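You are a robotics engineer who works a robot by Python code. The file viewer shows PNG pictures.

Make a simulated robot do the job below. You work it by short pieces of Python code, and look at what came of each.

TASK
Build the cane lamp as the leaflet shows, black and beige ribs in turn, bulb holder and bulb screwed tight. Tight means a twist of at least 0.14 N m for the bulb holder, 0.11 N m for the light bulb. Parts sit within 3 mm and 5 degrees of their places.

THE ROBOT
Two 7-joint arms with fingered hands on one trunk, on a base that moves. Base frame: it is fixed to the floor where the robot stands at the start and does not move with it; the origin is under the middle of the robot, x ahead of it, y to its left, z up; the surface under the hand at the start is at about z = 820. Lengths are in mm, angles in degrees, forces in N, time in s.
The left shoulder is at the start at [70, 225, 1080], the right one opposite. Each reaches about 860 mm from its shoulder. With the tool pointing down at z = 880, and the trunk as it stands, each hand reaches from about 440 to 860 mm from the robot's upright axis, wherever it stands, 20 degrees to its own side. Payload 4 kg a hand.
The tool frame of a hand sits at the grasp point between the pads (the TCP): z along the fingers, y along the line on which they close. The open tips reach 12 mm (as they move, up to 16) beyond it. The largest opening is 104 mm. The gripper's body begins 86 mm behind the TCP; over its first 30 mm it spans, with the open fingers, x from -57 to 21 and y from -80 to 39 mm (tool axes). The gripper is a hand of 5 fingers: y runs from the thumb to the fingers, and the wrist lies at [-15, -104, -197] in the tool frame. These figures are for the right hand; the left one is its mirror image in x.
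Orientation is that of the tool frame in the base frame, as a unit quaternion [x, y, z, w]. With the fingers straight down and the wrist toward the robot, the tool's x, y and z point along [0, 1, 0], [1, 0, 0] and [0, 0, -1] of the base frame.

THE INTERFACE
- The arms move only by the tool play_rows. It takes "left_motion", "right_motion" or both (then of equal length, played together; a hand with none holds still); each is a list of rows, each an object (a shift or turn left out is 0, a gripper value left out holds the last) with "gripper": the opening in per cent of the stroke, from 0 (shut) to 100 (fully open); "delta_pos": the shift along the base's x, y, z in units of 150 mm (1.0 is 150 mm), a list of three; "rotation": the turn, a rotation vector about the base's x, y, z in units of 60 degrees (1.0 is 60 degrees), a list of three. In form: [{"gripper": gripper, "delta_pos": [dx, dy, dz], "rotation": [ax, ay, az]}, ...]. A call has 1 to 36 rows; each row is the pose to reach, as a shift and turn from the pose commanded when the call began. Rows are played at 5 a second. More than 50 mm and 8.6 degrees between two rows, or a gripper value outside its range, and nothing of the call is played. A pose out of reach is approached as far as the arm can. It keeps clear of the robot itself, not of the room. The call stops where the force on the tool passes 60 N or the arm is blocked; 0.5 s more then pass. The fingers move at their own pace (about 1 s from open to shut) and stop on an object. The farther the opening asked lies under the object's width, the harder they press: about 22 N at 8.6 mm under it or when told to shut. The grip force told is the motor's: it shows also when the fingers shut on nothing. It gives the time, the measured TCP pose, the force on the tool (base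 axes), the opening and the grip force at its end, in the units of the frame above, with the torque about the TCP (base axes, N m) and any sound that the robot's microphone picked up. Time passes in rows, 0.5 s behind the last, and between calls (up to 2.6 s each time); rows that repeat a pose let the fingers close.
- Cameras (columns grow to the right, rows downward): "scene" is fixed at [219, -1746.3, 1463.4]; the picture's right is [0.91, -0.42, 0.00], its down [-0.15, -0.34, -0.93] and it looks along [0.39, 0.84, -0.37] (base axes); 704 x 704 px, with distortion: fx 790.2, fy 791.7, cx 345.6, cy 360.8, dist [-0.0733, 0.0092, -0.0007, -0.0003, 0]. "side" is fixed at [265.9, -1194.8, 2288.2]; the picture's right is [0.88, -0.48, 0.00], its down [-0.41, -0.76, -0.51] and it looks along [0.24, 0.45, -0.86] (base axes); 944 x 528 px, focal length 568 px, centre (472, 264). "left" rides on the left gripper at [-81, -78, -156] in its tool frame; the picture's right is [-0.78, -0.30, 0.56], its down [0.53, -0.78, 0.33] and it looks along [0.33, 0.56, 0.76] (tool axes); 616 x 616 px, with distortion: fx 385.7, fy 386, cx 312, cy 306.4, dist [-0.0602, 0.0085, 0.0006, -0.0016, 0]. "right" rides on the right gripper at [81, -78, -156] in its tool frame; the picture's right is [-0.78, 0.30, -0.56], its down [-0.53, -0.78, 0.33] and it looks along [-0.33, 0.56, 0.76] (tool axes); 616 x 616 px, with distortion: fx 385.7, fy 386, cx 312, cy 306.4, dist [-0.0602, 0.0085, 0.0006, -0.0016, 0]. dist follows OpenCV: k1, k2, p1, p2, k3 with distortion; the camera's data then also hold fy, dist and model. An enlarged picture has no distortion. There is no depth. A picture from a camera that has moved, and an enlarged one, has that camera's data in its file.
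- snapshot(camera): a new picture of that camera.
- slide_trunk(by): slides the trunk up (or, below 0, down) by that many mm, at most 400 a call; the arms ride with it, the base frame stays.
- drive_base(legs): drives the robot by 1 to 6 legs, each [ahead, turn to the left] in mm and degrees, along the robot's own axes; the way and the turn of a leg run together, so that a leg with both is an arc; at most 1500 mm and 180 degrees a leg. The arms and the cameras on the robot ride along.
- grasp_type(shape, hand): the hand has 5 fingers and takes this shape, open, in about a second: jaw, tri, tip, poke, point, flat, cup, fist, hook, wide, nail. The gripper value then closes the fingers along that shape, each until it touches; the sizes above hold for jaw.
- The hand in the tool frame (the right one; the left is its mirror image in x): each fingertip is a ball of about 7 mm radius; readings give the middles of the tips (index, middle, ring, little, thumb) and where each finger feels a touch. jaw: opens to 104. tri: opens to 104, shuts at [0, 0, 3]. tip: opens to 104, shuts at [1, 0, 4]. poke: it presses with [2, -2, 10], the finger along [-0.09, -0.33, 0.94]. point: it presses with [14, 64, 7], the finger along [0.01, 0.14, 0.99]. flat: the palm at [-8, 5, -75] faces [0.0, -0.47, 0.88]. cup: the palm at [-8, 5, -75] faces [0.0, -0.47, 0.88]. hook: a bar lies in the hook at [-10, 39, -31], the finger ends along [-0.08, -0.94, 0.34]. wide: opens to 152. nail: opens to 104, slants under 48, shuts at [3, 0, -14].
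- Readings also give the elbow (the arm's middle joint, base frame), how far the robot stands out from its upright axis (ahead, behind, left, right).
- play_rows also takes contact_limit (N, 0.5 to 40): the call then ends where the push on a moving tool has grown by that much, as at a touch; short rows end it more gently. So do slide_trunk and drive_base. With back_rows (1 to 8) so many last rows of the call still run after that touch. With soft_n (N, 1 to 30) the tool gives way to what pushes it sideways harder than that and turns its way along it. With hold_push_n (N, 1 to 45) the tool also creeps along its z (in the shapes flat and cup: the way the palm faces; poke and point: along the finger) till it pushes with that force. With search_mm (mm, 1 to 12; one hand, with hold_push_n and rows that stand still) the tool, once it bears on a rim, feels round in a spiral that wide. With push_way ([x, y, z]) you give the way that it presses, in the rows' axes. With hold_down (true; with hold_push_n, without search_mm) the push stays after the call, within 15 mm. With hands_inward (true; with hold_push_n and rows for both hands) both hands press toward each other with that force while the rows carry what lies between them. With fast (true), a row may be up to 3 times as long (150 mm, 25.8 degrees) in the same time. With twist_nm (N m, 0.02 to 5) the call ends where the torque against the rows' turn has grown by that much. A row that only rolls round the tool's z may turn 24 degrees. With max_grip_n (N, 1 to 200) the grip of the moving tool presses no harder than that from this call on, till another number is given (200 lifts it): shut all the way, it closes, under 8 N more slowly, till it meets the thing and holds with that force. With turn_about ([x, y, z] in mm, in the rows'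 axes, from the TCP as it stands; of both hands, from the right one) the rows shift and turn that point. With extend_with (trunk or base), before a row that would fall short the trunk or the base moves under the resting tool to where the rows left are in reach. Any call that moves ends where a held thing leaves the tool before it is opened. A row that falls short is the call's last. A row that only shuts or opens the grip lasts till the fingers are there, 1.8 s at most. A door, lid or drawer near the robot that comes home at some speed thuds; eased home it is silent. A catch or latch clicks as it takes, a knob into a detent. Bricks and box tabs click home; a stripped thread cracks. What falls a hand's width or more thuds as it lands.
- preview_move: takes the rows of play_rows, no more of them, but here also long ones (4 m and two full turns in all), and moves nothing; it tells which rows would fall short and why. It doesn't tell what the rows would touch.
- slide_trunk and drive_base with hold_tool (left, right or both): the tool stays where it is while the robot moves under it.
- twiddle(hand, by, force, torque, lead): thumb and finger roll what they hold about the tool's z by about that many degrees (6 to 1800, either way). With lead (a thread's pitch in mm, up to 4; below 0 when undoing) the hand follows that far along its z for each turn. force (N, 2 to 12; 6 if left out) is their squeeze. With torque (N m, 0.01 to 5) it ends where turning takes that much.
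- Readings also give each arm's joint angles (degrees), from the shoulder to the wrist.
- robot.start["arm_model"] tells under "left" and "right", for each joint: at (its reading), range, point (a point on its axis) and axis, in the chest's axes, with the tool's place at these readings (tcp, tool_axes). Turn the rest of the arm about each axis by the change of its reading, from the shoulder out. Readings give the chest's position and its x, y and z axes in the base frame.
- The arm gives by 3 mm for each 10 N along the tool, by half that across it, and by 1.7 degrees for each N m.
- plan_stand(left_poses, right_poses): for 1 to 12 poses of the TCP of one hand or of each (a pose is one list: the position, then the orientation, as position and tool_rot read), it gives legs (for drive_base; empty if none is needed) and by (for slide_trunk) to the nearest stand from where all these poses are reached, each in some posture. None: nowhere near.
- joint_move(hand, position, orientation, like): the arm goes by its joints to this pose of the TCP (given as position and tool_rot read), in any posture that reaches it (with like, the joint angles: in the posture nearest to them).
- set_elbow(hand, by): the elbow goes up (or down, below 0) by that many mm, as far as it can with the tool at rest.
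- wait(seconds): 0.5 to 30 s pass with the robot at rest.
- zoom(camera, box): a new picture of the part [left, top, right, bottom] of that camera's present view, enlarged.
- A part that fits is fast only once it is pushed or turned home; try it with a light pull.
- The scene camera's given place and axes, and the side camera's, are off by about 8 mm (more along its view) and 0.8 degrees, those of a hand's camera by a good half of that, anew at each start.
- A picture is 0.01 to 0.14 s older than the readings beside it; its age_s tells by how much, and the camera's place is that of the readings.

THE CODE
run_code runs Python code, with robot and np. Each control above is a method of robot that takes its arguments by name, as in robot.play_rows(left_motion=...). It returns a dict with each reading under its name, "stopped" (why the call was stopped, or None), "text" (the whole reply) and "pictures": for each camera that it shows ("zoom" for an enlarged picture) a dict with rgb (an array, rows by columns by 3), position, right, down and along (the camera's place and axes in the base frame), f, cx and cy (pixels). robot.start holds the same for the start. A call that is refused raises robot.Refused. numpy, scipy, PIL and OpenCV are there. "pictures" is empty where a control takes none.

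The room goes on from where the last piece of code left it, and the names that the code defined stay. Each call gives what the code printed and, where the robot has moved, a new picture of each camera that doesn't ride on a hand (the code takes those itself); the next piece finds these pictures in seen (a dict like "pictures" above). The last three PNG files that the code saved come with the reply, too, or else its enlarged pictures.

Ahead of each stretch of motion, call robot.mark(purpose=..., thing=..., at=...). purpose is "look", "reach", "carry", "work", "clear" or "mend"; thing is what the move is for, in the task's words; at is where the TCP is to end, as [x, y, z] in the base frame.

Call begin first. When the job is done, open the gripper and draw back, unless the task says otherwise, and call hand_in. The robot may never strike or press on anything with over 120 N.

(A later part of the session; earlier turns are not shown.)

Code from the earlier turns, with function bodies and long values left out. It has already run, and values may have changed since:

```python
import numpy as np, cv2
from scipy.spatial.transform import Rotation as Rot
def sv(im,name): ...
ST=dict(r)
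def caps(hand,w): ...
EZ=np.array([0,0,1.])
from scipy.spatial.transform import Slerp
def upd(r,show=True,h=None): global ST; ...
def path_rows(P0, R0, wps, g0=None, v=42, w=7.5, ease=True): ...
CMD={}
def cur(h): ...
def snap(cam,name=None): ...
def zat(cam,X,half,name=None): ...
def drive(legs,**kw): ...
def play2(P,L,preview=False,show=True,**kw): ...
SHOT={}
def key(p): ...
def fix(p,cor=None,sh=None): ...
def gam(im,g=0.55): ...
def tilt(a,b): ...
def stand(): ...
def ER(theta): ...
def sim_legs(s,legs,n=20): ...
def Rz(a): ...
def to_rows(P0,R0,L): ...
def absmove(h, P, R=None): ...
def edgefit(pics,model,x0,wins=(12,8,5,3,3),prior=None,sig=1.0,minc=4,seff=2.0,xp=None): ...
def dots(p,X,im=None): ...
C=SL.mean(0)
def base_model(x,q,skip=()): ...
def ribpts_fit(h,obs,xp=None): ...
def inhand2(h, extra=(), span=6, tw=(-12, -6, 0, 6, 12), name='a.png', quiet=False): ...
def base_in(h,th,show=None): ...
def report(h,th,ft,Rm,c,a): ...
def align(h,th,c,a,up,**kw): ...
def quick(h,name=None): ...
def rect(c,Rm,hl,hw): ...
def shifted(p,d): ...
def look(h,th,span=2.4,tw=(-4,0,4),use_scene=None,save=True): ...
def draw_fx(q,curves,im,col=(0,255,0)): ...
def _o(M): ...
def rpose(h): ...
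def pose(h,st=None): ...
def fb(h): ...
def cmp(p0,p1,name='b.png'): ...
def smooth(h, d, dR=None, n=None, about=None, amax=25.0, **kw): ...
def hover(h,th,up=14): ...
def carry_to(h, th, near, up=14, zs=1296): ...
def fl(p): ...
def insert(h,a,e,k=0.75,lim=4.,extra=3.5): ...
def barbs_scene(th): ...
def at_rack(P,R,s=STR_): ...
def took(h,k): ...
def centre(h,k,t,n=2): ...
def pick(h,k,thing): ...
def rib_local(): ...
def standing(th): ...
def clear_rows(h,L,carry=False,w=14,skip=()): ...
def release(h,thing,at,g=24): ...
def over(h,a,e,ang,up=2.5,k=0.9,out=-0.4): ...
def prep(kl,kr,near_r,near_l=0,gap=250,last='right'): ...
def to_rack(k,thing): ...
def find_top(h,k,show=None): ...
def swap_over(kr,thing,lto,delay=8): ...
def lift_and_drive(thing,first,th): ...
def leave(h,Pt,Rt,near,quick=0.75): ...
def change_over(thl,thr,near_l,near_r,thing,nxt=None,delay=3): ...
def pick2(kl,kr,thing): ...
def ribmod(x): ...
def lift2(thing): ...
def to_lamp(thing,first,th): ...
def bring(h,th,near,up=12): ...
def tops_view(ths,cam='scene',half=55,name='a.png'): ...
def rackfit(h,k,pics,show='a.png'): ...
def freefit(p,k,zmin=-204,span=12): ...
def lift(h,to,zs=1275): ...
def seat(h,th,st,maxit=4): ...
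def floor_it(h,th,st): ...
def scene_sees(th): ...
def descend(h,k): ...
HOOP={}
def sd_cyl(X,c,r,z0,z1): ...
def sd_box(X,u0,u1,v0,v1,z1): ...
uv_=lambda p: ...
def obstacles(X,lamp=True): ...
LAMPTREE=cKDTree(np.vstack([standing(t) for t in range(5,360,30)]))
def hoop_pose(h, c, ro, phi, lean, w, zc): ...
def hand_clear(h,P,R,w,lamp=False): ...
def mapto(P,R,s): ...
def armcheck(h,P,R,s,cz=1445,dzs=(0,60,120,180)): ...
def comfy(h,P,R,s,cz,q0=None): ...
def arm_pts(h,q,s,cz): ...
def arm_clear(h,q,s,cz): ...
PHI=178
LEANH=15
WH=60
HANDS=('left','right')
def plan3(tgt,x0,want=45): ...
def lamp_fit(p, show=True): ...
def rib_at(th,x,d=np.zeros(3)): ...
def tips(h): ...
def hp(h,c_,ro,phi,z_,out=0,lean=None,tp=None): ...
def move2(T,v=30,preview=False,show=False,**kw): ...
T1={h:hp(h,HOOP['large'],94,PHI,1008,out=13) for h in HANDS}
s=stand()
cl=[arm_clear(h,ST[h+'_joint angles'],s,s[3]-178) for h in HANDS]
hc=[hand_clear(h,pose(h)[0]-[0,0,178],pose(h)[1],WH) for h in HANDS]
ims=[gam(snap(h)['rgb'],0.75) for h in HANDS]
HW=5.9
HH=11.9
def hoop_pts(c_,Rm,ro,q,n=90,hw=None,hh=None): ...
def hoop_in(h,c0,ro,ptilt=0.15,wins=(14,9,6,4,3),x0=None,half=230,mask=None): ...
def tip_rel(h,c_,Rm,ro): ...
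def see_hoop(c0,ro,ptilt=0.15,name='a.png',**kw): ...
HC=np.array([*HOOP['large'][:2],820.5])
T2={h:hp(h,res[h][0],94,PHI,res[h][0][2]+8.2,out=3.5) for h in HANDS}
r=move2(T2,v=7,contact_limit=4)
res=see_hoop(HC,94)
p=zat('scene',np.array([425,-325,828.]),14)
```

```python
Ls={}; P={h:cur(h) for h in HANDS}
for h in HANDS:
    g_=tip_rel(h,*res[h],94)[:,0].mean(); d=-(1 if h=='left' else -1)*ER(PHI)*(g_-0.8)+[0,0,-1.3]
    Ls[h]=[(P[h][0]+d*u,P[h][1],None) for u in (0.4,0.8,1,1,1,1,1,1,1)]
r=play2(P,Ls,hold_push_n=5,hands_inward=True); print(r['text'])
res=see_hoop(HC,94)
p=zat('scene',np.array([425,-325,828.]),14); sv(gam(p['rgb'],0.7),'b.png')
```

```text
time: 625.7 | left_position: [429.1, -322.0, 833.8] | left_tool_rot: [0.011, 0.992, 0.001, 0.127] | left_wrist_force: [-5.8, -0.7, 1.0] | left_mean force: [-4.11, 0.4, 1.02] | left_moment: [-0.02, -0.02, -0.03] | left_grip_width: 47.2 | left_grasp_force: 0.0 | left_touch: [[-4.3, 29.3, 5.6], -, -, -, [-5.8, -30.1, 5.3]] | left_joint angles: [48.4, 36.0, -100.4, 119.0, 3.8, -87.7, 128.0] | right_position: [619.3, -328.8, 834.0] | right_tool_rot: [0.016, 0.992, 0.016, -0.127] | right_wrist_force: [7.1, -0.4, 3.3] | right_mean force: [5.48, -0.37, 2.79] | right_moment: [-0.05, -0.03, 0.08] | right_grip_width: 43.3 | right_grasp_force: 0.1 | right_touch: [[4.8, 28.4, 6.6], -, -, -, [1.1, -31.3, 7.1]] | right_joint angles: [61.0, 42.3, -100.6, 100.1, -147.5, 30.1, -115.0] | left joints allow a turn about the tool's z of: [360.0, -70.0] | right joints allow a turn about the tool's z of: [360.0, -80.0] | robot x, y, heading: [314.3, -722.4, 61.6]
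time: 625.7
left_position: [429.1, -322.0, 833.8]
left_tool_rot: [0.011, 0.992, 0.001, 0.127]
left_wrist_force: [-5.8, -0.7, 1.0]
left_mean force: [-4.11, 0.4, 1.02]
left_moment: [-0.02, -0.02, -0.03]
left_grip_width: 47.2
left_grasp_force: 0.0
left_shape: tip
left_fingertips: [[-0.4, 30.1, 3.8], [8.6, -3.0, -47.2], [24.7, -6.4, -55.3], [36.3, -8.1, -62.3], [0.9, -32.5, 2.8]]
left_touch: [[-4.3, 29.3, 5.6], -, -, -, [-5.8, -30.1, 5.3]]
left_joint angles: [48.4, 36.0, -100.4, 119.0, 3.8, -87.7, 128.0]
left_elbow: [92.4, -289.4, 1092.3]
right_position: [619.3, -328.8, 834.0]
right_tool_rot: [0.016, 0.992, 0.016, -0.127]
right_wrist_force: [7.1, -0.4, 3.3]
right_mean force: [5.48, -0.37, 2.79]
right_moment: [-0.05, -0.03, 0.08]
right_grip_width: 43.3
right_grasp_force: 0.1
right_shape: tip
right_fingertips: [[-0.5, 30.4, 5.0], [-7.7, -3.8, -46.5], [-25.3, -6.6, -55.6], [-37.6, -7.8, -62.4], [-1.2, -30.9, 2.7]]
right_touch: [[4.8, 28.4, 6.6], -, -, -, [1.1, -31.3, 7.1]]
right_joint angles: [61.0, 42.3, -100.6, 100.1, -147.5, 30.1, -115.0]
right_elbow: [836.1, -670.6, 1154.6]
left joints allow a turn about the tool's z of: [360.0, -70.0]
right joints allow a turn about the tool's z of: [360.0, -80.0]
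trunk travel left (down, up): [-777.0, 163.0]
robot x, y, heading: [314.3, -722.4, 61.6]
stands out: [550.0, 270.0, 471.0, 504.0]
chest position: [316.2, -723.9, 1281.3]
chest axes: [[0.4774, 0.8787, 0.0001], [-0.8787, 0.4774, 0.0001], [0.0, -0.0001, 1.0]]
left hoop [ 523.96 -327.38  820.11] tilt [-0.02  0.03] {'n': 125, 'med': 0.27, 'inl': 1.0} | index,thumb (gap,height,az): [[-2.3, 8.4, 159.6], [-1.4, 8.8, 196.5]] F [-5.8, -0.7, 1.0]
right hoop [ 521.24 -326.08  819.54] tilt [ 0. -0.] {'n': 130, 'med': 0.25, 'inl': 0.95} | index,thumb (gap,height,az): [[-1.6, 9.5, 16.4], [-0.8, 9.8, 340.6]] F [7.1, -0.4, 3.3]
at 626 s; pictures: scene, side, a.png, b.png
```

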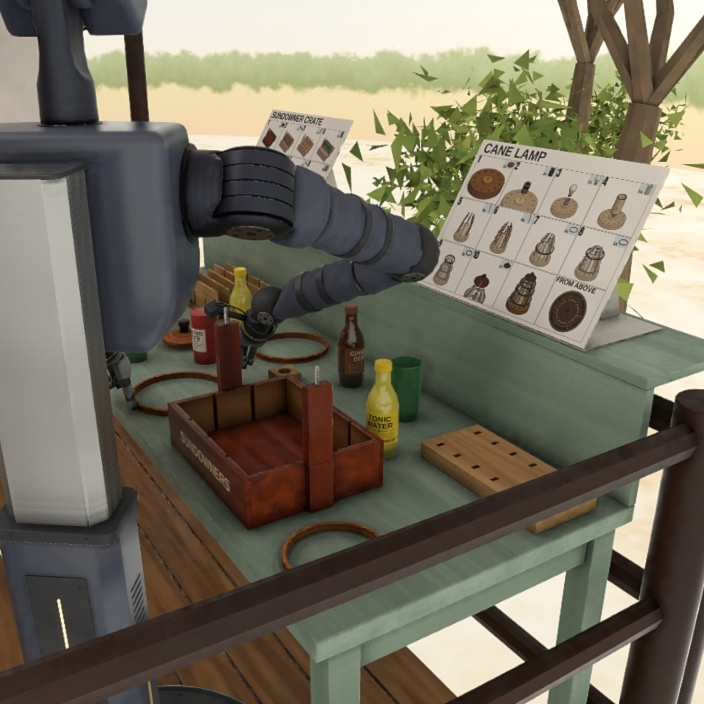

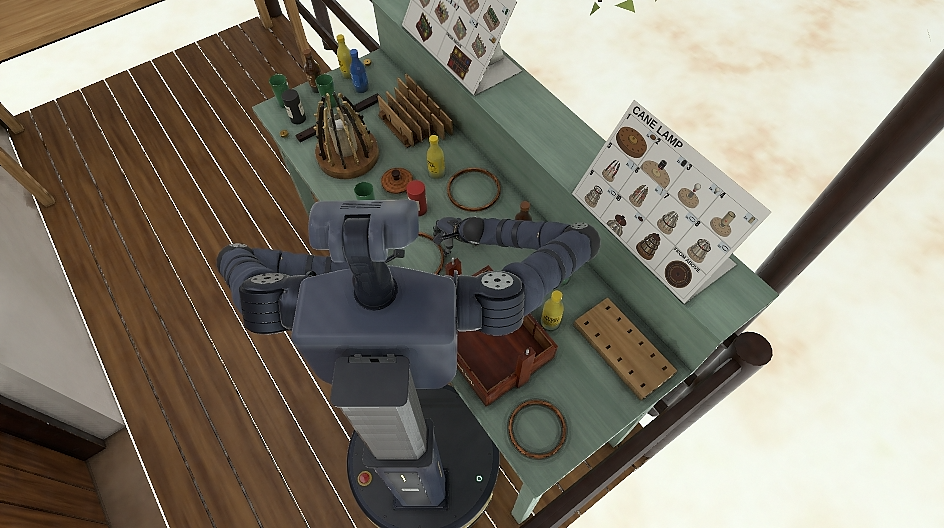

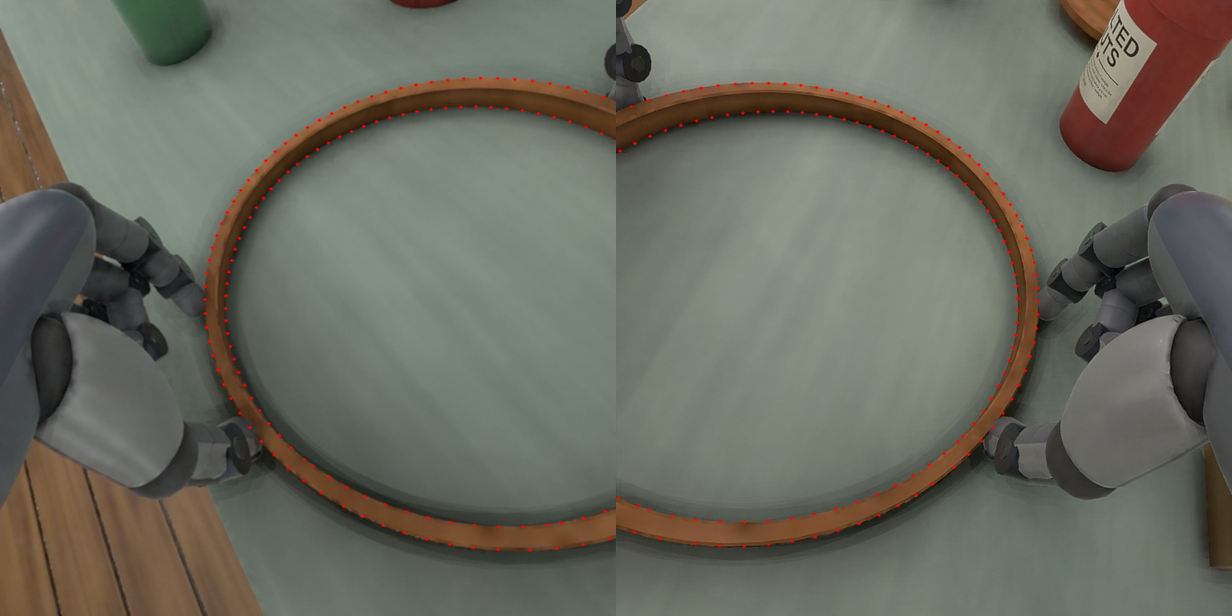

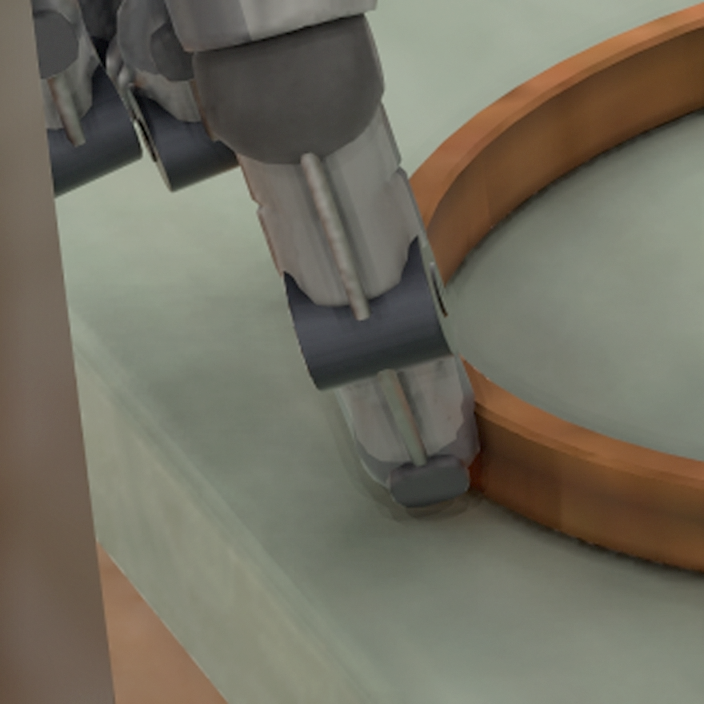

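```python
robot.mark(purpose='carry',thing='large hoop',at=fl(hp('right',C,94,172,892)[0]))
def mid2(): return (pose('left')[0]+pose('right')[0])/2
OFFH=HC-mid2()
r=robot.slide_trunk(by=20); CMD.clear(); upd(r)
res=see_hoop(mid2()+OFFH,94,ptilt=2)
```

```text
time: 626.7 | left_position: [427.5, -322.1, 851.5] | left_tool_rot: [0.011, 0.992, 0.001, 0.126] | left_wrist_force: [-6.3, 1.0, 0.1] | left_moment: [0.01, 0.02, -0.01] | left_grip_width: 45.9 | left_grasp_force: 0.0 | left_touch: [[-5.3, 29.9, 6.4], -, -, -, [-4.7, -29.4, 3.9]] | left_joint angles: [48.3, 36.0, -100.3, 119.0, 3.7, -87.8, 127.8] | right_position: [618.0, -329.9, 850.7] | right_tool_rot: [0.019, 0.991, 0.016, -0.129] | right_wrist_force: [5.5, -1.6, -0.3] | right_moment: [0.0, -0.02, 0.16] | right_grip_width: 46.9 | right_grasp_force: 0.0 | right_touch: [[5.5, 27.2, 4.2], -, -, -, [5.2, -31.3, 4.0]] | right_joint angles: [59.7, 42.4, -99.2, 100.1, -148.0, 30.5, -115.2] | robot x, y, heading: [314.3, -722.4, 61.6]
left hoop [ 523.37 -324.93  839.58] tilt [-0.79  0.61] {'n': 125, 'med': 0.02, 'inl': 1.0} | index,thumb (gap,height,az): [[-1.9, 7.6, 159.2], [-3.3, 7.4, 195.3]] F [-6.3, 1.0, 0.1]
right hoop [ 521.72 -325.95  838.14] tilt [-1.02  0.52] {'n': 128, 'med': 0.24, 'inl': 0.99} | index,thumb (gap,height,az): [[-1.5, 10.1, 15.4], [-1.5, 9.2, 339.2]] F [5.5, -1.6, -0.3]
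at 627 s; pictures: scene, side, a.png
```

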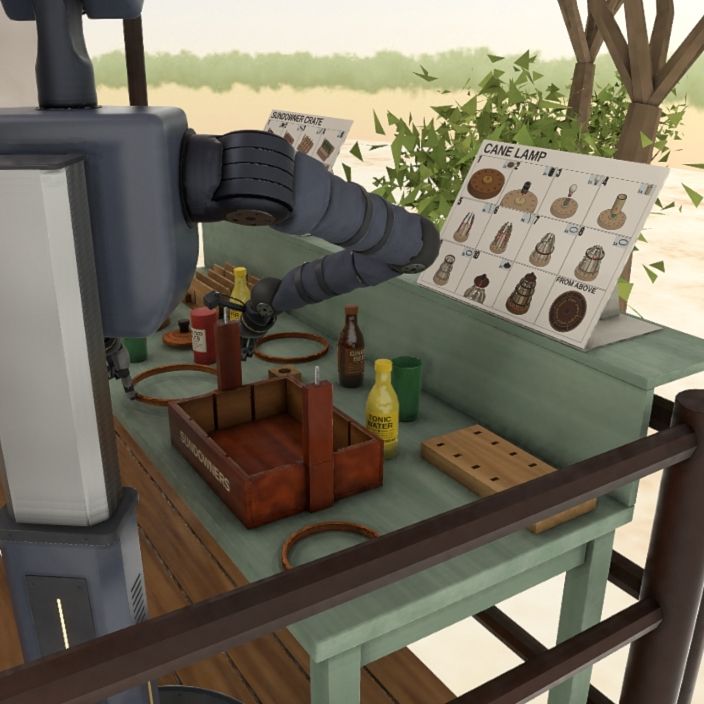

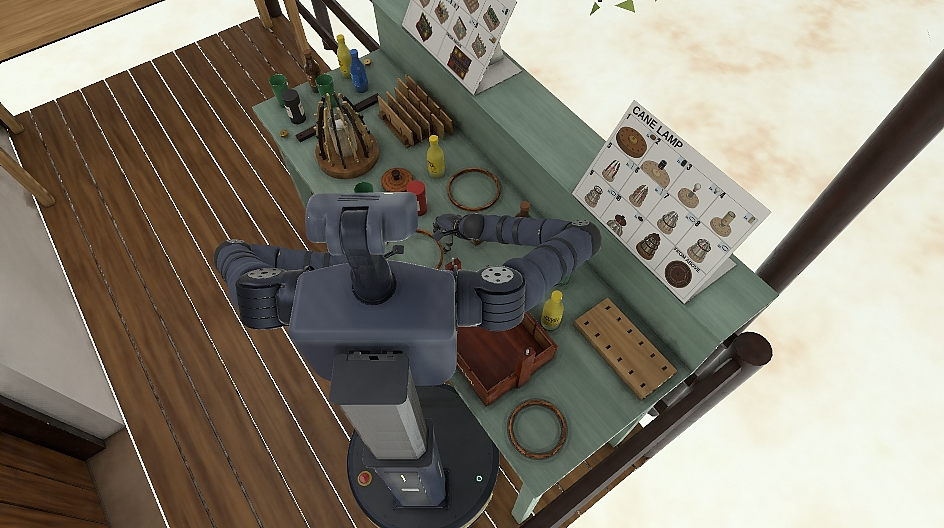

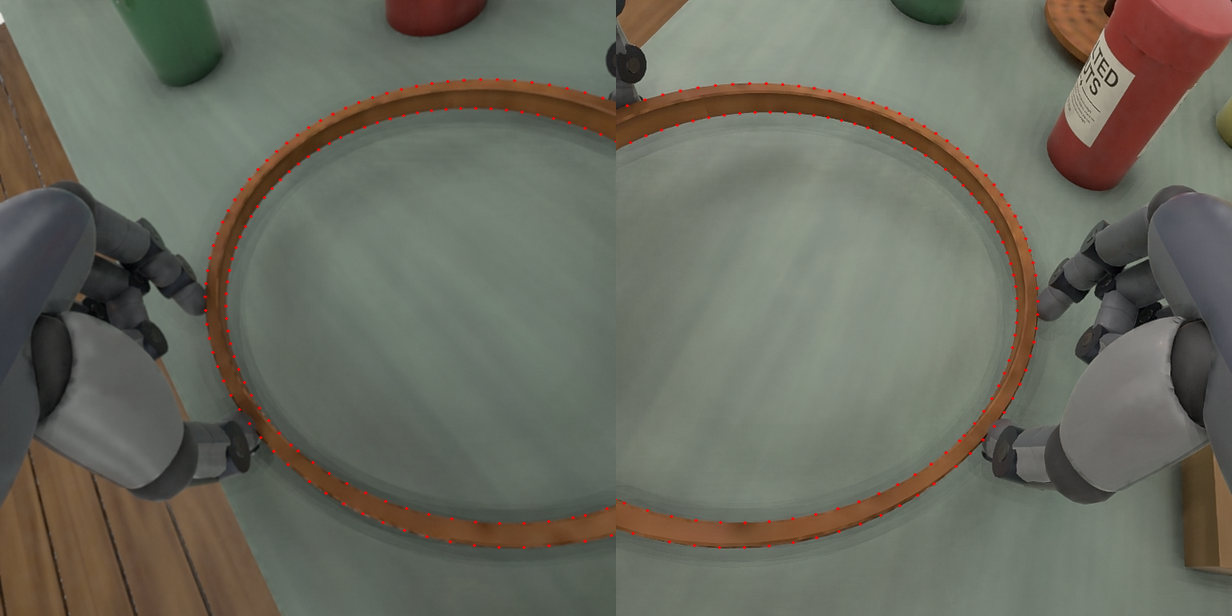

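```python
def carry2(d,n=None,push=7,dR=None,amax=120.,**kw):
    d=np.array(d,float); dist=np.linalg.norm(d); n=n or int(np.clip(np.ceil(5*np.sqrt(5.8*dist/amax)),3,30)); t=np.arange(1,n+1)/n; s=t**3*(10-15*t+6*t*t)
    P={h:pose(h) for h in HANDS}; m=mid2(); rvv=np.zeros(3) if dR is None else Rot.from_matrix(dR).as_rotvec(); mot={}
    for h in HANDS:
        L=[(m+u*d+Rot.from_rotvec(rvv*u).as_matrix()@(P[h][0]-m),Rot.from_rotvec(rvv*u).as_matrix()@P[h][1],None) for u in s]; mot[h+'_motion']=to_rows(*P[h],L)
    r=robot.play_rows(**mot,hold_push_n=push,hands_inward=True,**kw); CMD.clear(); upd(r,False)
    print(r['stopped'],'moved',mid2()-m,'F',r['left_wrist_force'],r['right_wrist_force'],'mean',r.get('left_mean force'),r.get('right_mean force')); return r
OFFH=(res['left'][0]+res['right'][0])/2-mid2()
r=carry2([0,0,104])
res=see_hoop(mid2()+OFFH,94,ptilt=2)
```

```text
None moved [  0.43  -1.49 105.18] F [-7.0, 0.6, -0.2] [6.9, -0.6, 0.4] mean None None
left hoop [ 523.12 -326.18  943.65] tilt [-0.61  0.8 ] {'n': 125, 'med': 0.04, 'inl': 1.0} | index,thumb (gap,height,az): [[-3.3, 8.0, 160.6], [-3.0, 8.0, 195.6]] F [-7.0, 0.6, -0.2]
right hoop [ 522.47 -326.37  944.11] tilt [-0.73  0.71] {'n': 127, 'med': 0.26, 'inl': 0.98} | index,thumb (gap,height,az): [[-2.3, 10.0, 15.2], [-1.9, 8.7, 339.4]] F [6.9, -0.6, 0.4]
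at 630 s; pictures: scene, side, a.png
```

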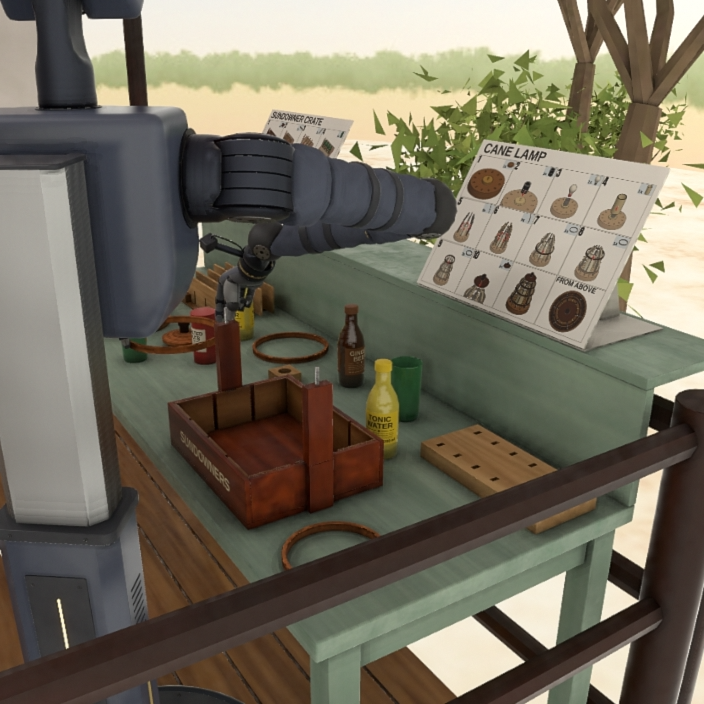

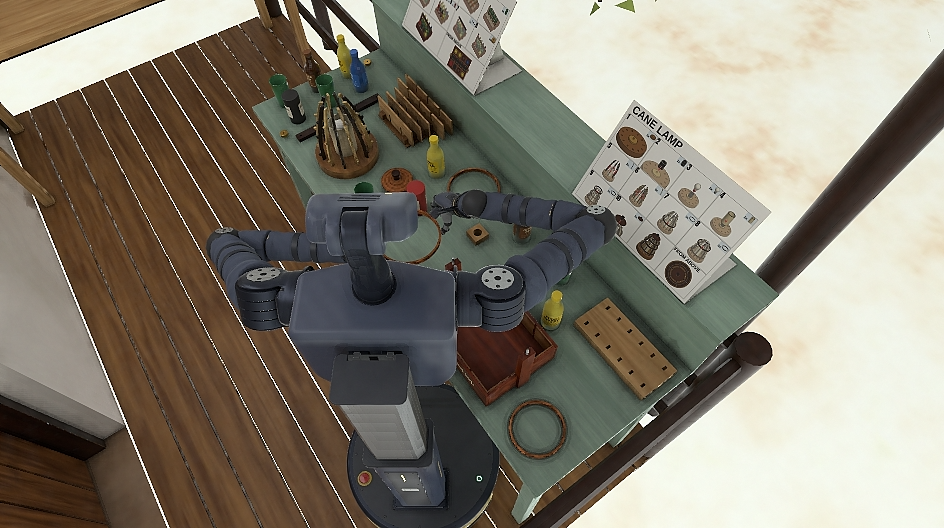

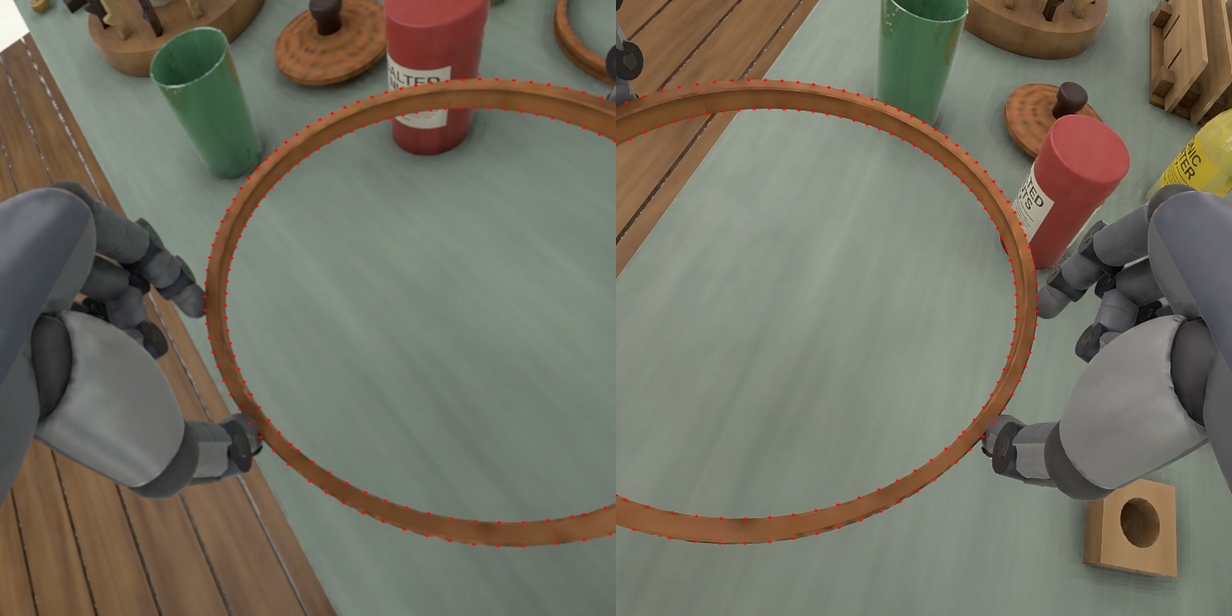

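```python
print(ST['trunk travel left (down, up)'])
r=robot.slide_trunk(by=140); CMD.clear(); upd(r,False); print(r['stopped'],r['left_wrist_force'],r['right_wrist_force'])
res=see_hoop(mid2()+OFFH,94,ptilt=2); hc=(res['left'][0]+res['right'][0])/2
s=stand(); rel=Rz(-s[2])@(hc-[s[0],s[1],0]); print(rel)
SB_=(*(C-Rz(55)@rel)[:2],55.); print(SB_,uv_(np.array(SB_)))
legs=plan3(SB_,[0,35,500,0,0],want=42); legs2=plan3(SB_,[60,45,450],want=42)
```

```text
[-797.0, 143.0]
None [-6.9, 0.8, 0.0] [6.0, -1.6, 0.9]
left hoop [ 524.09 -324.98 1083.89] tilt [-0.31  0.6 ] {'n': 125, 'med': 0.23, 'inl': 0.99} | index,thumb (gap,height,az): [[-1.9, 7.8, 160.2], [-3.0, 8.3, 196.0]] F [-6.9, 0.8, 0.0]
right hoop [ 521.59 -325.21 1081.73] tilt [-0.42  0.62] {'n': 128, 'med': 0.25, 'inl': 0.98} | index,thumb (gap,height,az): [[-1.3, 9.4, 14.9], [-1.6, 8.6, 339.2]] F [6.0, -1.6, 0.9]
[ 448.67    5.53 1082.81]
(np.float64(256.75661120501564), np.float64(-217.134430058605), 55.0) (np.float64(227.23351046192238), np.float64(-247.86336929346822))
[[15.0, 36.8], [414.0, 4.4], [88.2, -47.9]] end [ 257. -217.   55.] clear (42, 62)
[[208.7, 74.1], [342.3, -80.7]] end [ 256. -217.   55.] clear (-41, 67)
at 632 s; pictures: scene, side, a.png
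```

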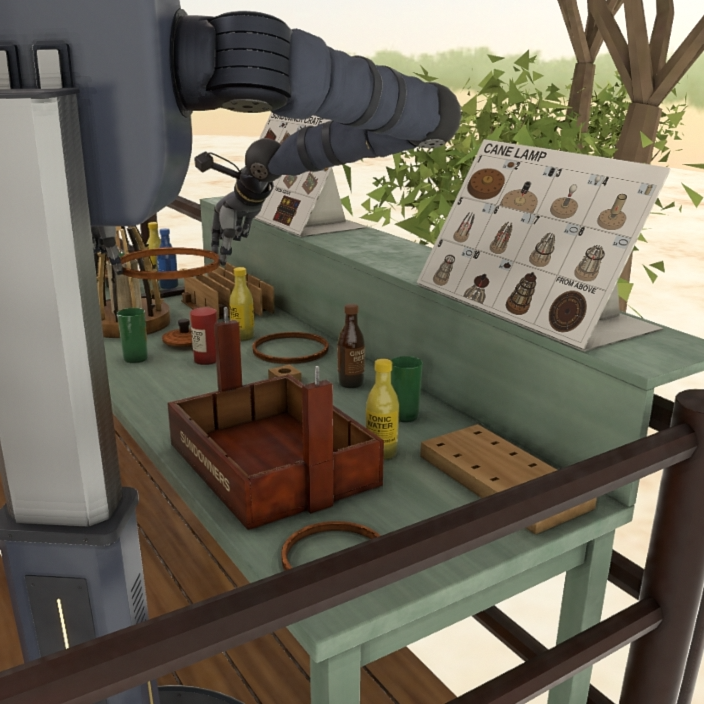

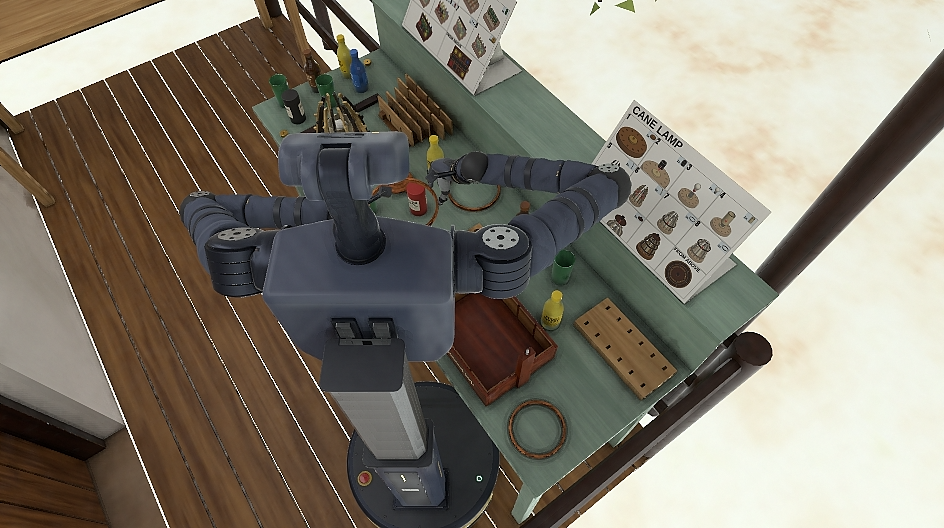

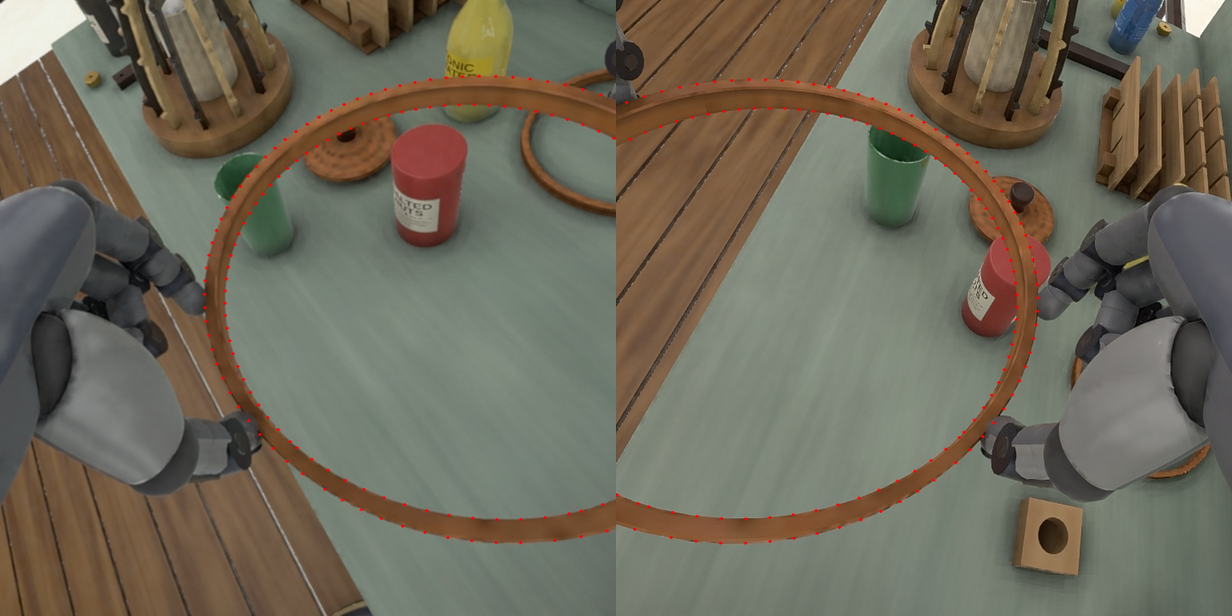

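```python
import inspect
print(legs, SB_, OFFH, mid2())
print(ST.keys())
```

```text
[[15.0, 36.8], [414.0, 4.4], [88.2, -47.9]] (np.float64(256.75661120501564), np.float64(-217.134430058605), 55.0) [ -0.32  -0.65 -12.09] [ 523.47 -325.67 1094.95]
dict_keys(['stopped', 'text', 'time', 'left_position', 'left_tool_rot', 'left_wrist_force', 'left_moment', 'left_grip_width', 'left_grasp_force', 'left_shape', 'left_fingertips', 'left_joint angles', 'left_elbow', 'right_position', 'right_tool_rot', 'right_wrist_force', 'right_moment', 'right_grip_width', 'right_grasp_force', 'right_shape', 'right_fingertips', 'right_joint angles', 'right_elbow', 'trunk travel left (down, up)', 'robot x, y, heading', 'stands out', 'chest position', 'chest axes', 'pictures', "left joints allow a turn about the tool's z of", 'left_mean force', 'left_touch', 'right_mean force', 'stopped in row 5 (left hand)', 'the left tool went since the first touch', 'fingers rolled', 'strokes', "right joints allow a turn about the tool's z of", 'right_touch', 'stopped in row 11 (right hand)', 'stopped in row 6 (right hand)', 'stopped in row 9 (right hand)', 'stopped in row 7 (left hand)', 'stopped in row 7 (right hand)', 'stopped in row 4 (right hand)'])
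at 632 s; pictures: none, as the robot has not moved
```

```python
s=stand(); tr=sim_legs(s,legs); print(s, len(tr))
def torob(P):
    return Rz(-s[2])@(np.array(P)-[s[0],s[1],0])
pts={'hoop':torob(mid2()+OFFH),'L':torob(pose('left')[0]),'R':torob(pose('right')[0]),'Le':torob(ST['left_elbow']),'Re':torob(ST['right_elbow'])}
print(pts)
for x,y,h in tr[::max(1,len(tr)//12)]+[tr[-1]] if isinstance(tr,list) else np.vstack([tr[::max(1,len(tr)//12)],tr[-1:]]):
    print(np.round([x,y,h]),{k:np.round(uv_(np.array([x,y,0])+Rz(h)@v)).tolist() for k,v in pts.items()})
print(uv_(C)); print(ST['left_fingertips'],ST['right_fingertips'],ST['left_wrist_force'],ST['right_wrist_force'])
```

```text
(314.3, -722.4, 61.6, 1440.6) 60
{'hoop': array([ 447.75,    4.67, 1082.86]), 'L': array([ 407.1 ,   89.26, 1096.3 ]), 'R': array([ 489.84,  -79.87, 1093.6 ]), 'Le': array([ 289.26,  410.94, 1280.  ]), 'Re': array([ 294.57, -458.59, 1364.  ])}
[ 315. -722.   63.] {'hoop': [466.0, -381.0], 'L': [373.0, -368.0], 'R': [560.0, -393.0], 'Le': [40.0, -287.0], 'Re': [766.0, -766.0]}
[ 316. -718.   73.] {'hoop': [405.0, -343.0], 'L': [311.0, -345.0], 'R': [499.0, -340.0], 'Le': [-30.0, -318.0], 'Re': [762.0, -676.0]}
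[ 317. -715.   82.] {'hoop': [339.0, -316.0], 'L': [246.0, -333.0], 'R': [431.0, -298.0], 'Le': [-95.0, -361.0], 'Re': [744.0, -587.0]}
[ 317. -711.   91.] {'hoop': [269.0, -300.0], 'L': [180.0, -331.0], 'R': [357.0, -267.0], 'Le': [-152.0, -413.0], 'Re': [712.0, -502.0]}
[ 314. -687.   99.] {'hoop': [209.0, -274.0], 'L': [125.0, -317.0], 'R': [293.0, -230.0], 'Le': [-193.0, -442.0], 'Re': [676.0, -416.0]}
[ 297. -585.  100.] {'hoop': [197.0, -171.0], 'L': [114.0, -215.0], 'R': [280.0, -125.0], 'Le': [-202.0, -347.0], 'Re': [666.0, -304.0]}
[ 279. -483.  101.] {'hoop': [183.0, -68.0], 'L': [101.0, -114.0], 'R': [265.0, -21.0], 'Le': [-213.0, -252.0], 'Re': [655.0, -192.0]}
[ 258. -382.  102.] {'hoop': [167.0, 34.0], 'L': [86.0, -13.0], 'R': [248.0, 83.0], 'Le': [-225.0, -157.0], 'Re': [641.0, -81.0]}
[ 240. -297.  100.] {'hoop': [171.0, 122.0], 'L': [89.0, 77.0], 'R': [253.0, 169.0], 'Le': [-226.0, -58.0], 'Re': [642.0, -5.0]}
[ 238. -275.   88.] {'hoop': [266.0, 140.0], 'L': [176.0, 113.0], 'R': [356.0, 169.0], 'Le': [-160.0, 46.0], 'Re': [700.0, -82.0]}
[ 241. -253.   76.] {'hoop': [362.0, 139.0], 'L': [268.0, 131.0], 'R': [456.0, 148.0], 'Le': [-74.0, 135.0], 'Re': [740.0, -169.0]}
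[ 248. -232.   64.] {'hoop': [456.0, 117.0], 'L': [362.0, 129.0], 'R': [549.0, 107.0], 'Le': [28.0, 204.0], 'Re': [762.0, -262.0]}
[ 257. -217.   55.] {'hoop': [526.0, 86.0], 'L': [436.0, 113.0], 'R': [617.0, 60.0], 'Le': [119.0, 243.0], 'Re': [765.0, -339.0]}
(np.float64(524.906470376878), np.float64(87.8875971678428))
[[0.2, 30.4, 4.0], [8.6, -3.0, -47.2], [24.7, -6.4, -55.3], [36.3, -8.1, -62.3], [-0.5, -30.1, 3.0]] [[-0.4, 29.8, 4.6], [-7.7, -3.8, -46.5], [-25.3, -6.6, -55.6], [-37.6, -7.8, -62.4], [0.7, -31.2, 3.4]] [-6.9, 0.8, 0.0] [6.0, -1.6, 0.9]
at 632 s; pictures: none, as the robot has not moved
```

```python
robot.mark(purpose='carry',thing='large hoop',at=[510,154,1095])
r=drive(legs)
print(stand(), mid2()+OFFH)
res=see_hoop(mid2()+OFFH,94,ptilt=2)
```

```text
time: 655.0 | left_position: [406.6, 165.2, 1096.9] | left_tool_rot: [0.059, 0.99, -0.004, 0.127] | left_wrist_force: [-6.0, 1.5, -0.5] | left_moment: [0.01, 0.06, -0.06] | left_grip_width: 45.7 | left_grasp_force: 0.1 | left_touch: [[-4.7, 28.6, 5.3], -, -, -, [-5.1, -28.7, 4.9]] | left_joint angles: [54.0, 37.9, -90.7, 133.0, 14.3, -100.6, 121.9] | right_position: [595.2, 139.3, 1095.4] | right_tool_rot: [0.067, 0.989, 0.024, -0.13] | right_wrist_force: [6.4, -1.2, 0.1] | right_moment: [-0.01, 0.0, 0.05] | right_grip_width: 45.3 | right_grasp_force: 0.0 | right_touch: [[4.6, 28.0, 5.2], -, -, -, [4.5, -29.0, 4.7]] | right_joint angles: [71.5, 47.7, -97.9, 112.8, -135.5, 39.8, -118.2] | robot x, y, heading: [254.2, -223.9, 55.8]
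(254.2, -223.9, 55.8, 1441.1) [ 501.04  152.77 1083.49]
left hoop [ 501.64  154.13 1083.77] tilt [-0.52  0.91] {'n': 126, 'med': 0.26, 'inl': 0.94} | index,thumb (gap,height,az): [[-1.7, 7.8, 154.7], [-2.9, 7.9, 190.4]] F [-6.0, 1.5, -0.5]
right hoop [ 500.66  154.17 1082.72] tilt [-0.49  0.78] {'n': 130, 'med': 0.25, 'inl': 0.98} | index,thumb (gap,height,az): [[-2.0, 10.0, 9.2], [-2.1, 8.9, 333.3]] F [6.4, -1.2, 0.1]
at 655 s; pictures: scene, side, a.png
```

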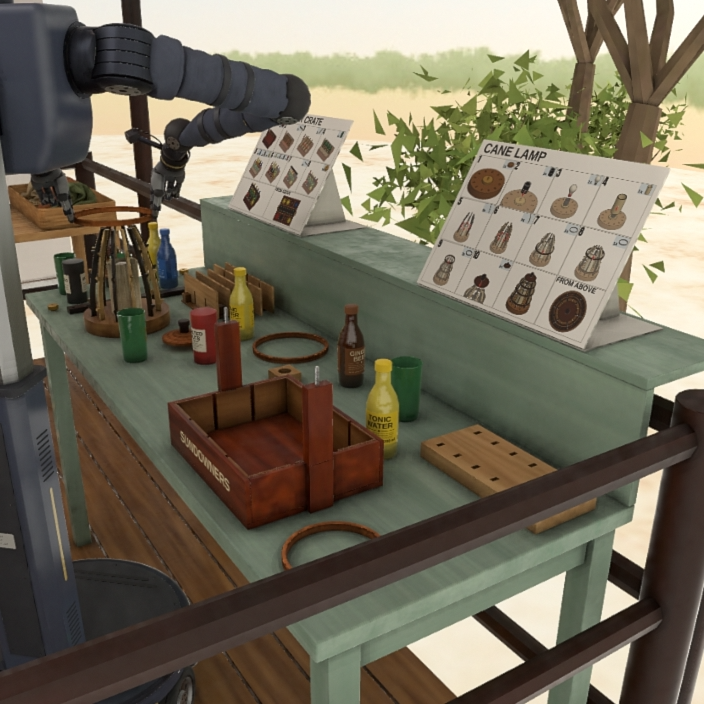

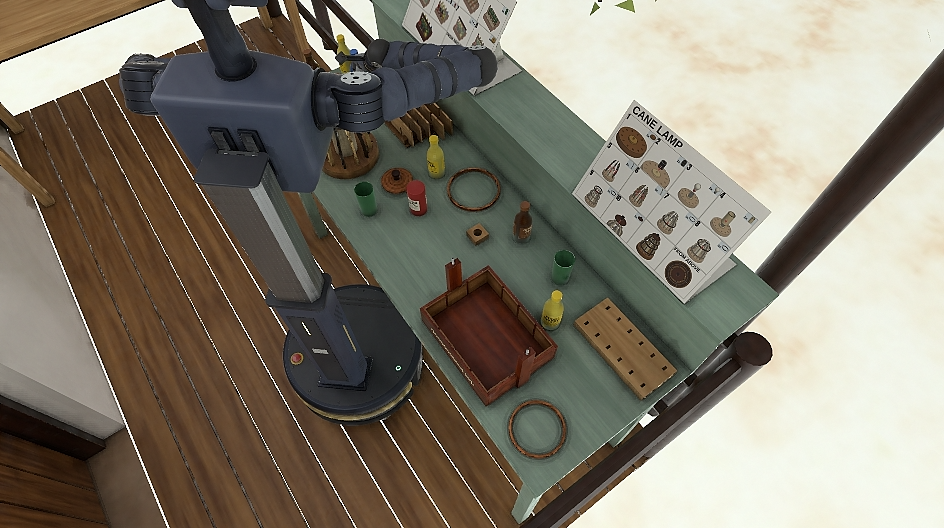

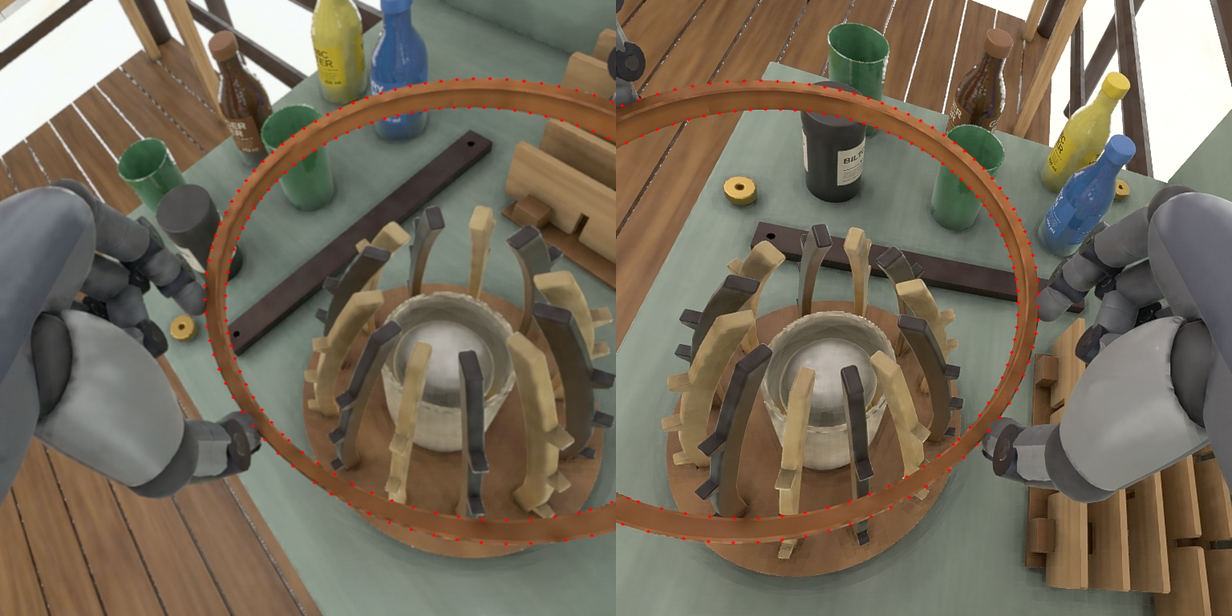

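```python
def lampoff(name='b.png'):
    out={}; ims=[]
    for h in HANDS:
        p=zat(h,C+[0,0,60],230); SHOT.pop(key(p),None); x,inf=lamp_fit(p); out[h]=x; print(h,'lamp',x,inf)
        X,Tn,M=base_model(x,fix(p)); ims.append(dots(p,(X+[0,0,x[3]])[M],gam(p['rgb'],0.75)))
    sv(np.hstack(ims),name); return out
LO=lampoff()
```

```text
left lamp [ 0.97 -0.2   0.   -0.46] {'n': 52, 'med': 0.24, 'inl': 0.85}
right lamp [-0.03  0.33  0.   -0.78] {'n': 62, 'med': 0.21, 'inl': 0.94}
at 655 s; pictures: b.png
```

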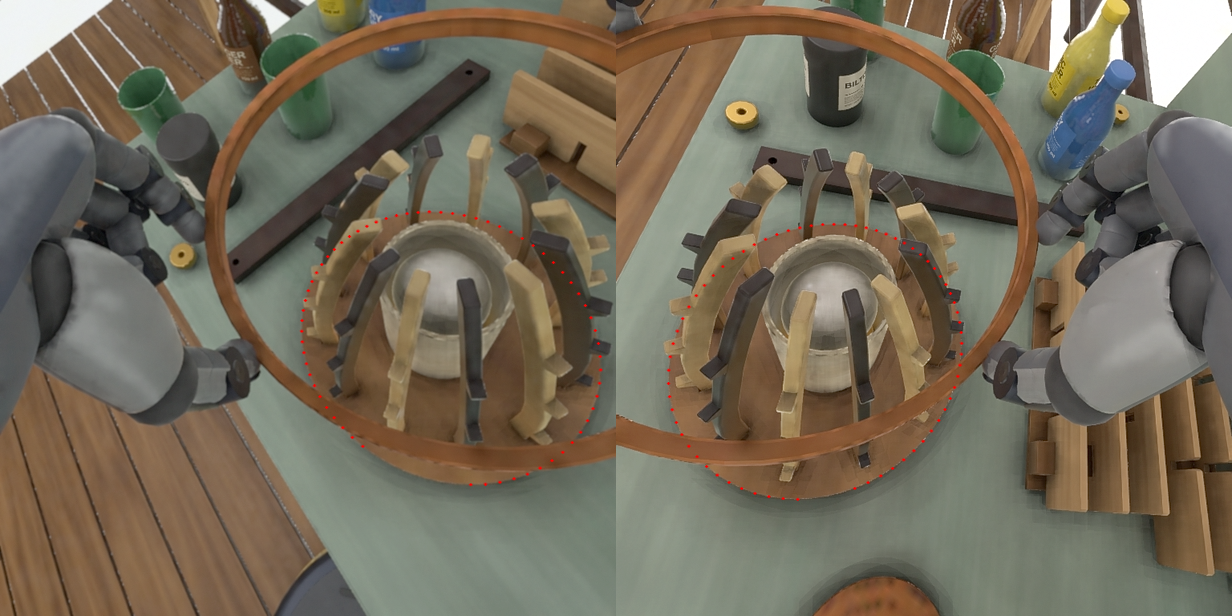

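```python
hc=(res['left'][0]+res['right'][0])/2; lc=C+np.r_[(LO['left'][:2]+LO['right'][:2])/2,0]; d=np.r_[(lc-hc)[:2],0]; print(d,hc)
for dz in (-100,-150,-180,-200):
    for h in HANDS:
        P,R=pose(h); print(dz,h,hand_clear(h,P+d+[0,0,dz],R,60), end=' | ')
    print()
for dz in (-100,-130,-200):
    mot={h+'_motion':[{'delta_pos':fl((d+[0,0,dz])/150*k/5)} for k in range(1,6)] for h in HANDS}
    print(dz,robot.preview_move(**mot)['text'][:400])
```

```text
[ 8.9  -0.52  0.  ] [ 501.15  154.15 1083.25]
-100 left (175, 'black') | -100 right (102, 'div') | 
-150 left (164, 'black') | -150 right (61, 'div') | 
-180 left (161, 'black') | -180 right (33, 'div') | 
-200 left (158, 'black') | -200 right (15, 'div') | 
-100 every row is in reach
left fingertips at the last pose, as now bent (base frame): [[428.0, 194.0, 989.0], [402.0, 164.0, 1036.0], [384.0, 162.0, 1039.0], [372.0, 162.0, 1043.0], [420.0, 134.0, 989.0]]
right fingertips at the last pose, as now bent (base frame): [[610.0, 170.0, 988.0], [626.0, 132.0, 1035.0], [644.0, 126.0, 1038.0], [657.0, 123.0, 1041.0], [602.0, 110.0, 987.0]]
-130 every row is in reach
left fingertips at the last pose, as now bent (base frame): [[428.0, 194.0, 959.0], [402.0, 164.0, 1006.0], [384.0, 162.0, 1009.0], [372.0, 162.0, 1013.0], [420.0, 134.0, 959.0]]
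right fingertips at the last pose, as now bent (base frame): [[610.0, 170.0, 958.0], [626.0, 132.0, 1005.0], [644.0, 126.0, 1008.0], [657.0, 123.0, 1011.0], [602.0, 110.0, 957.0]]
-200 every row is in reach
left fingertips at the last pose, as now bent (base frame): [[428.0, 194.0, 899.0], [402.0, 164.0, 946.0], [384.0, 162.0, 949.0], [372.0, 162.0, 953.0], [420.0, 134.0, 899.0]]
right fingertips at the last pose, as now bent (base frame): [[610.0, 170.0, 898.0], [626.0, 132.0, 945.0], [644.0, 126.0, 948.0], [657.0, 123.0, 951.0], [602.0, 110.0, 897.0]]
at 655 s; pictures: scene, side
```

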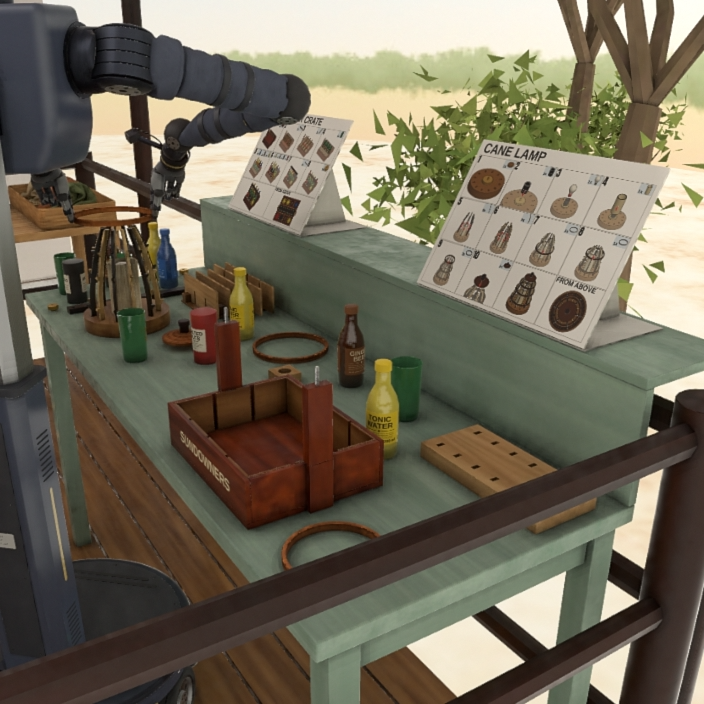

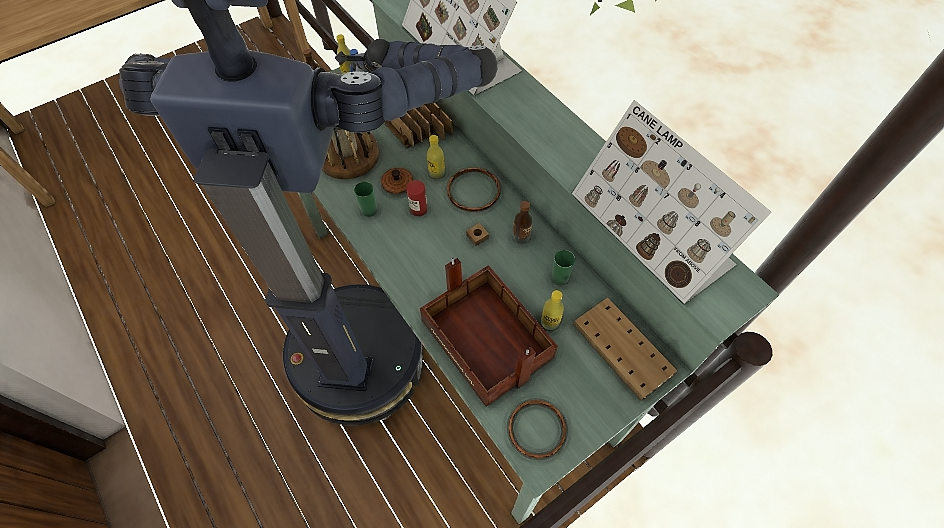

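```python
for h in HANDS:
    P,R=pose(h); A,ra=caps(h,46); X=P+d+[0,0,-200]+A@R.T; Dl=LAMPTREE.query(X)[0]-3.2-ra; print(h,'lamp clearance (non tip)',Dl[np.linalg.norm(A[:,[0,2]],axis=1)>25].min().round(1),Dl.min().round(1))
r=carry2(d+[0,0,-105],dR=tilt(0.5,-0.85))
res=see_hoop(mid2()+OFFH,94,ptilt=2); LO=lampoff(None) if False else None
def lampoff(name=None):
    out={}; ims=[]
    for h in HANDS:
        p=zat(h,C+[0,0,40],250); SHOT.pop(key(p),None); x,inf=lamp_fit(p); out[h]=x; print(h,'lamp',x,inf)
        X,Tn,M=base_model(x,fix(p)); ims.append(dots(p,(X+[0,0,x[3]])[M],gam(p['rgb'],0.75)))
    if name: sv(np.hstack(ims),name)
    return out
LO=lampoff('b.png')
```

```text
left lamp clearance (non tip) 12.0 4.4
right lamp clearance (non tip) 13.0 3.6
None moved [   7.89   -0.65 -104.75] F [-6.7, 1.8, -0.2] [6.7, -0.6, 0.3] mean None None
left hoop [510.37 152.68 978.64] tilt [ 0.28 -0.03] {'n': 106, 'med': 0.27, 'inl': 0.92} | index,thumb (gap,height,az): [[-1.9, 7.9, 155.2], [-1.5, 7.4, 190.7]] F [-6.7, 1.8, -0.2]
right hoop [508.23 154.35 978.07] tilt [ 0.   -0.15] {'n': 109, 'med': 0.28, 'inl': 0.9} | index,thumb (gap,height,az): [[-2.4, 9.8, 9.2], [-2.0, 8.8, 333.2]] F [6.7, -0.6, 0.3]
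left lamp [ 0.7  -0.64  0.    0.32] {'n': 38, 'med': 0.26, 'inl': 0.97}
right lamp [-1.46  0.69 -0.   -0.12] {'n': 37, 'med': 0.29, 'inl': 0.92}
at 658 s; pictures: scene, side, a.png, b.png
```

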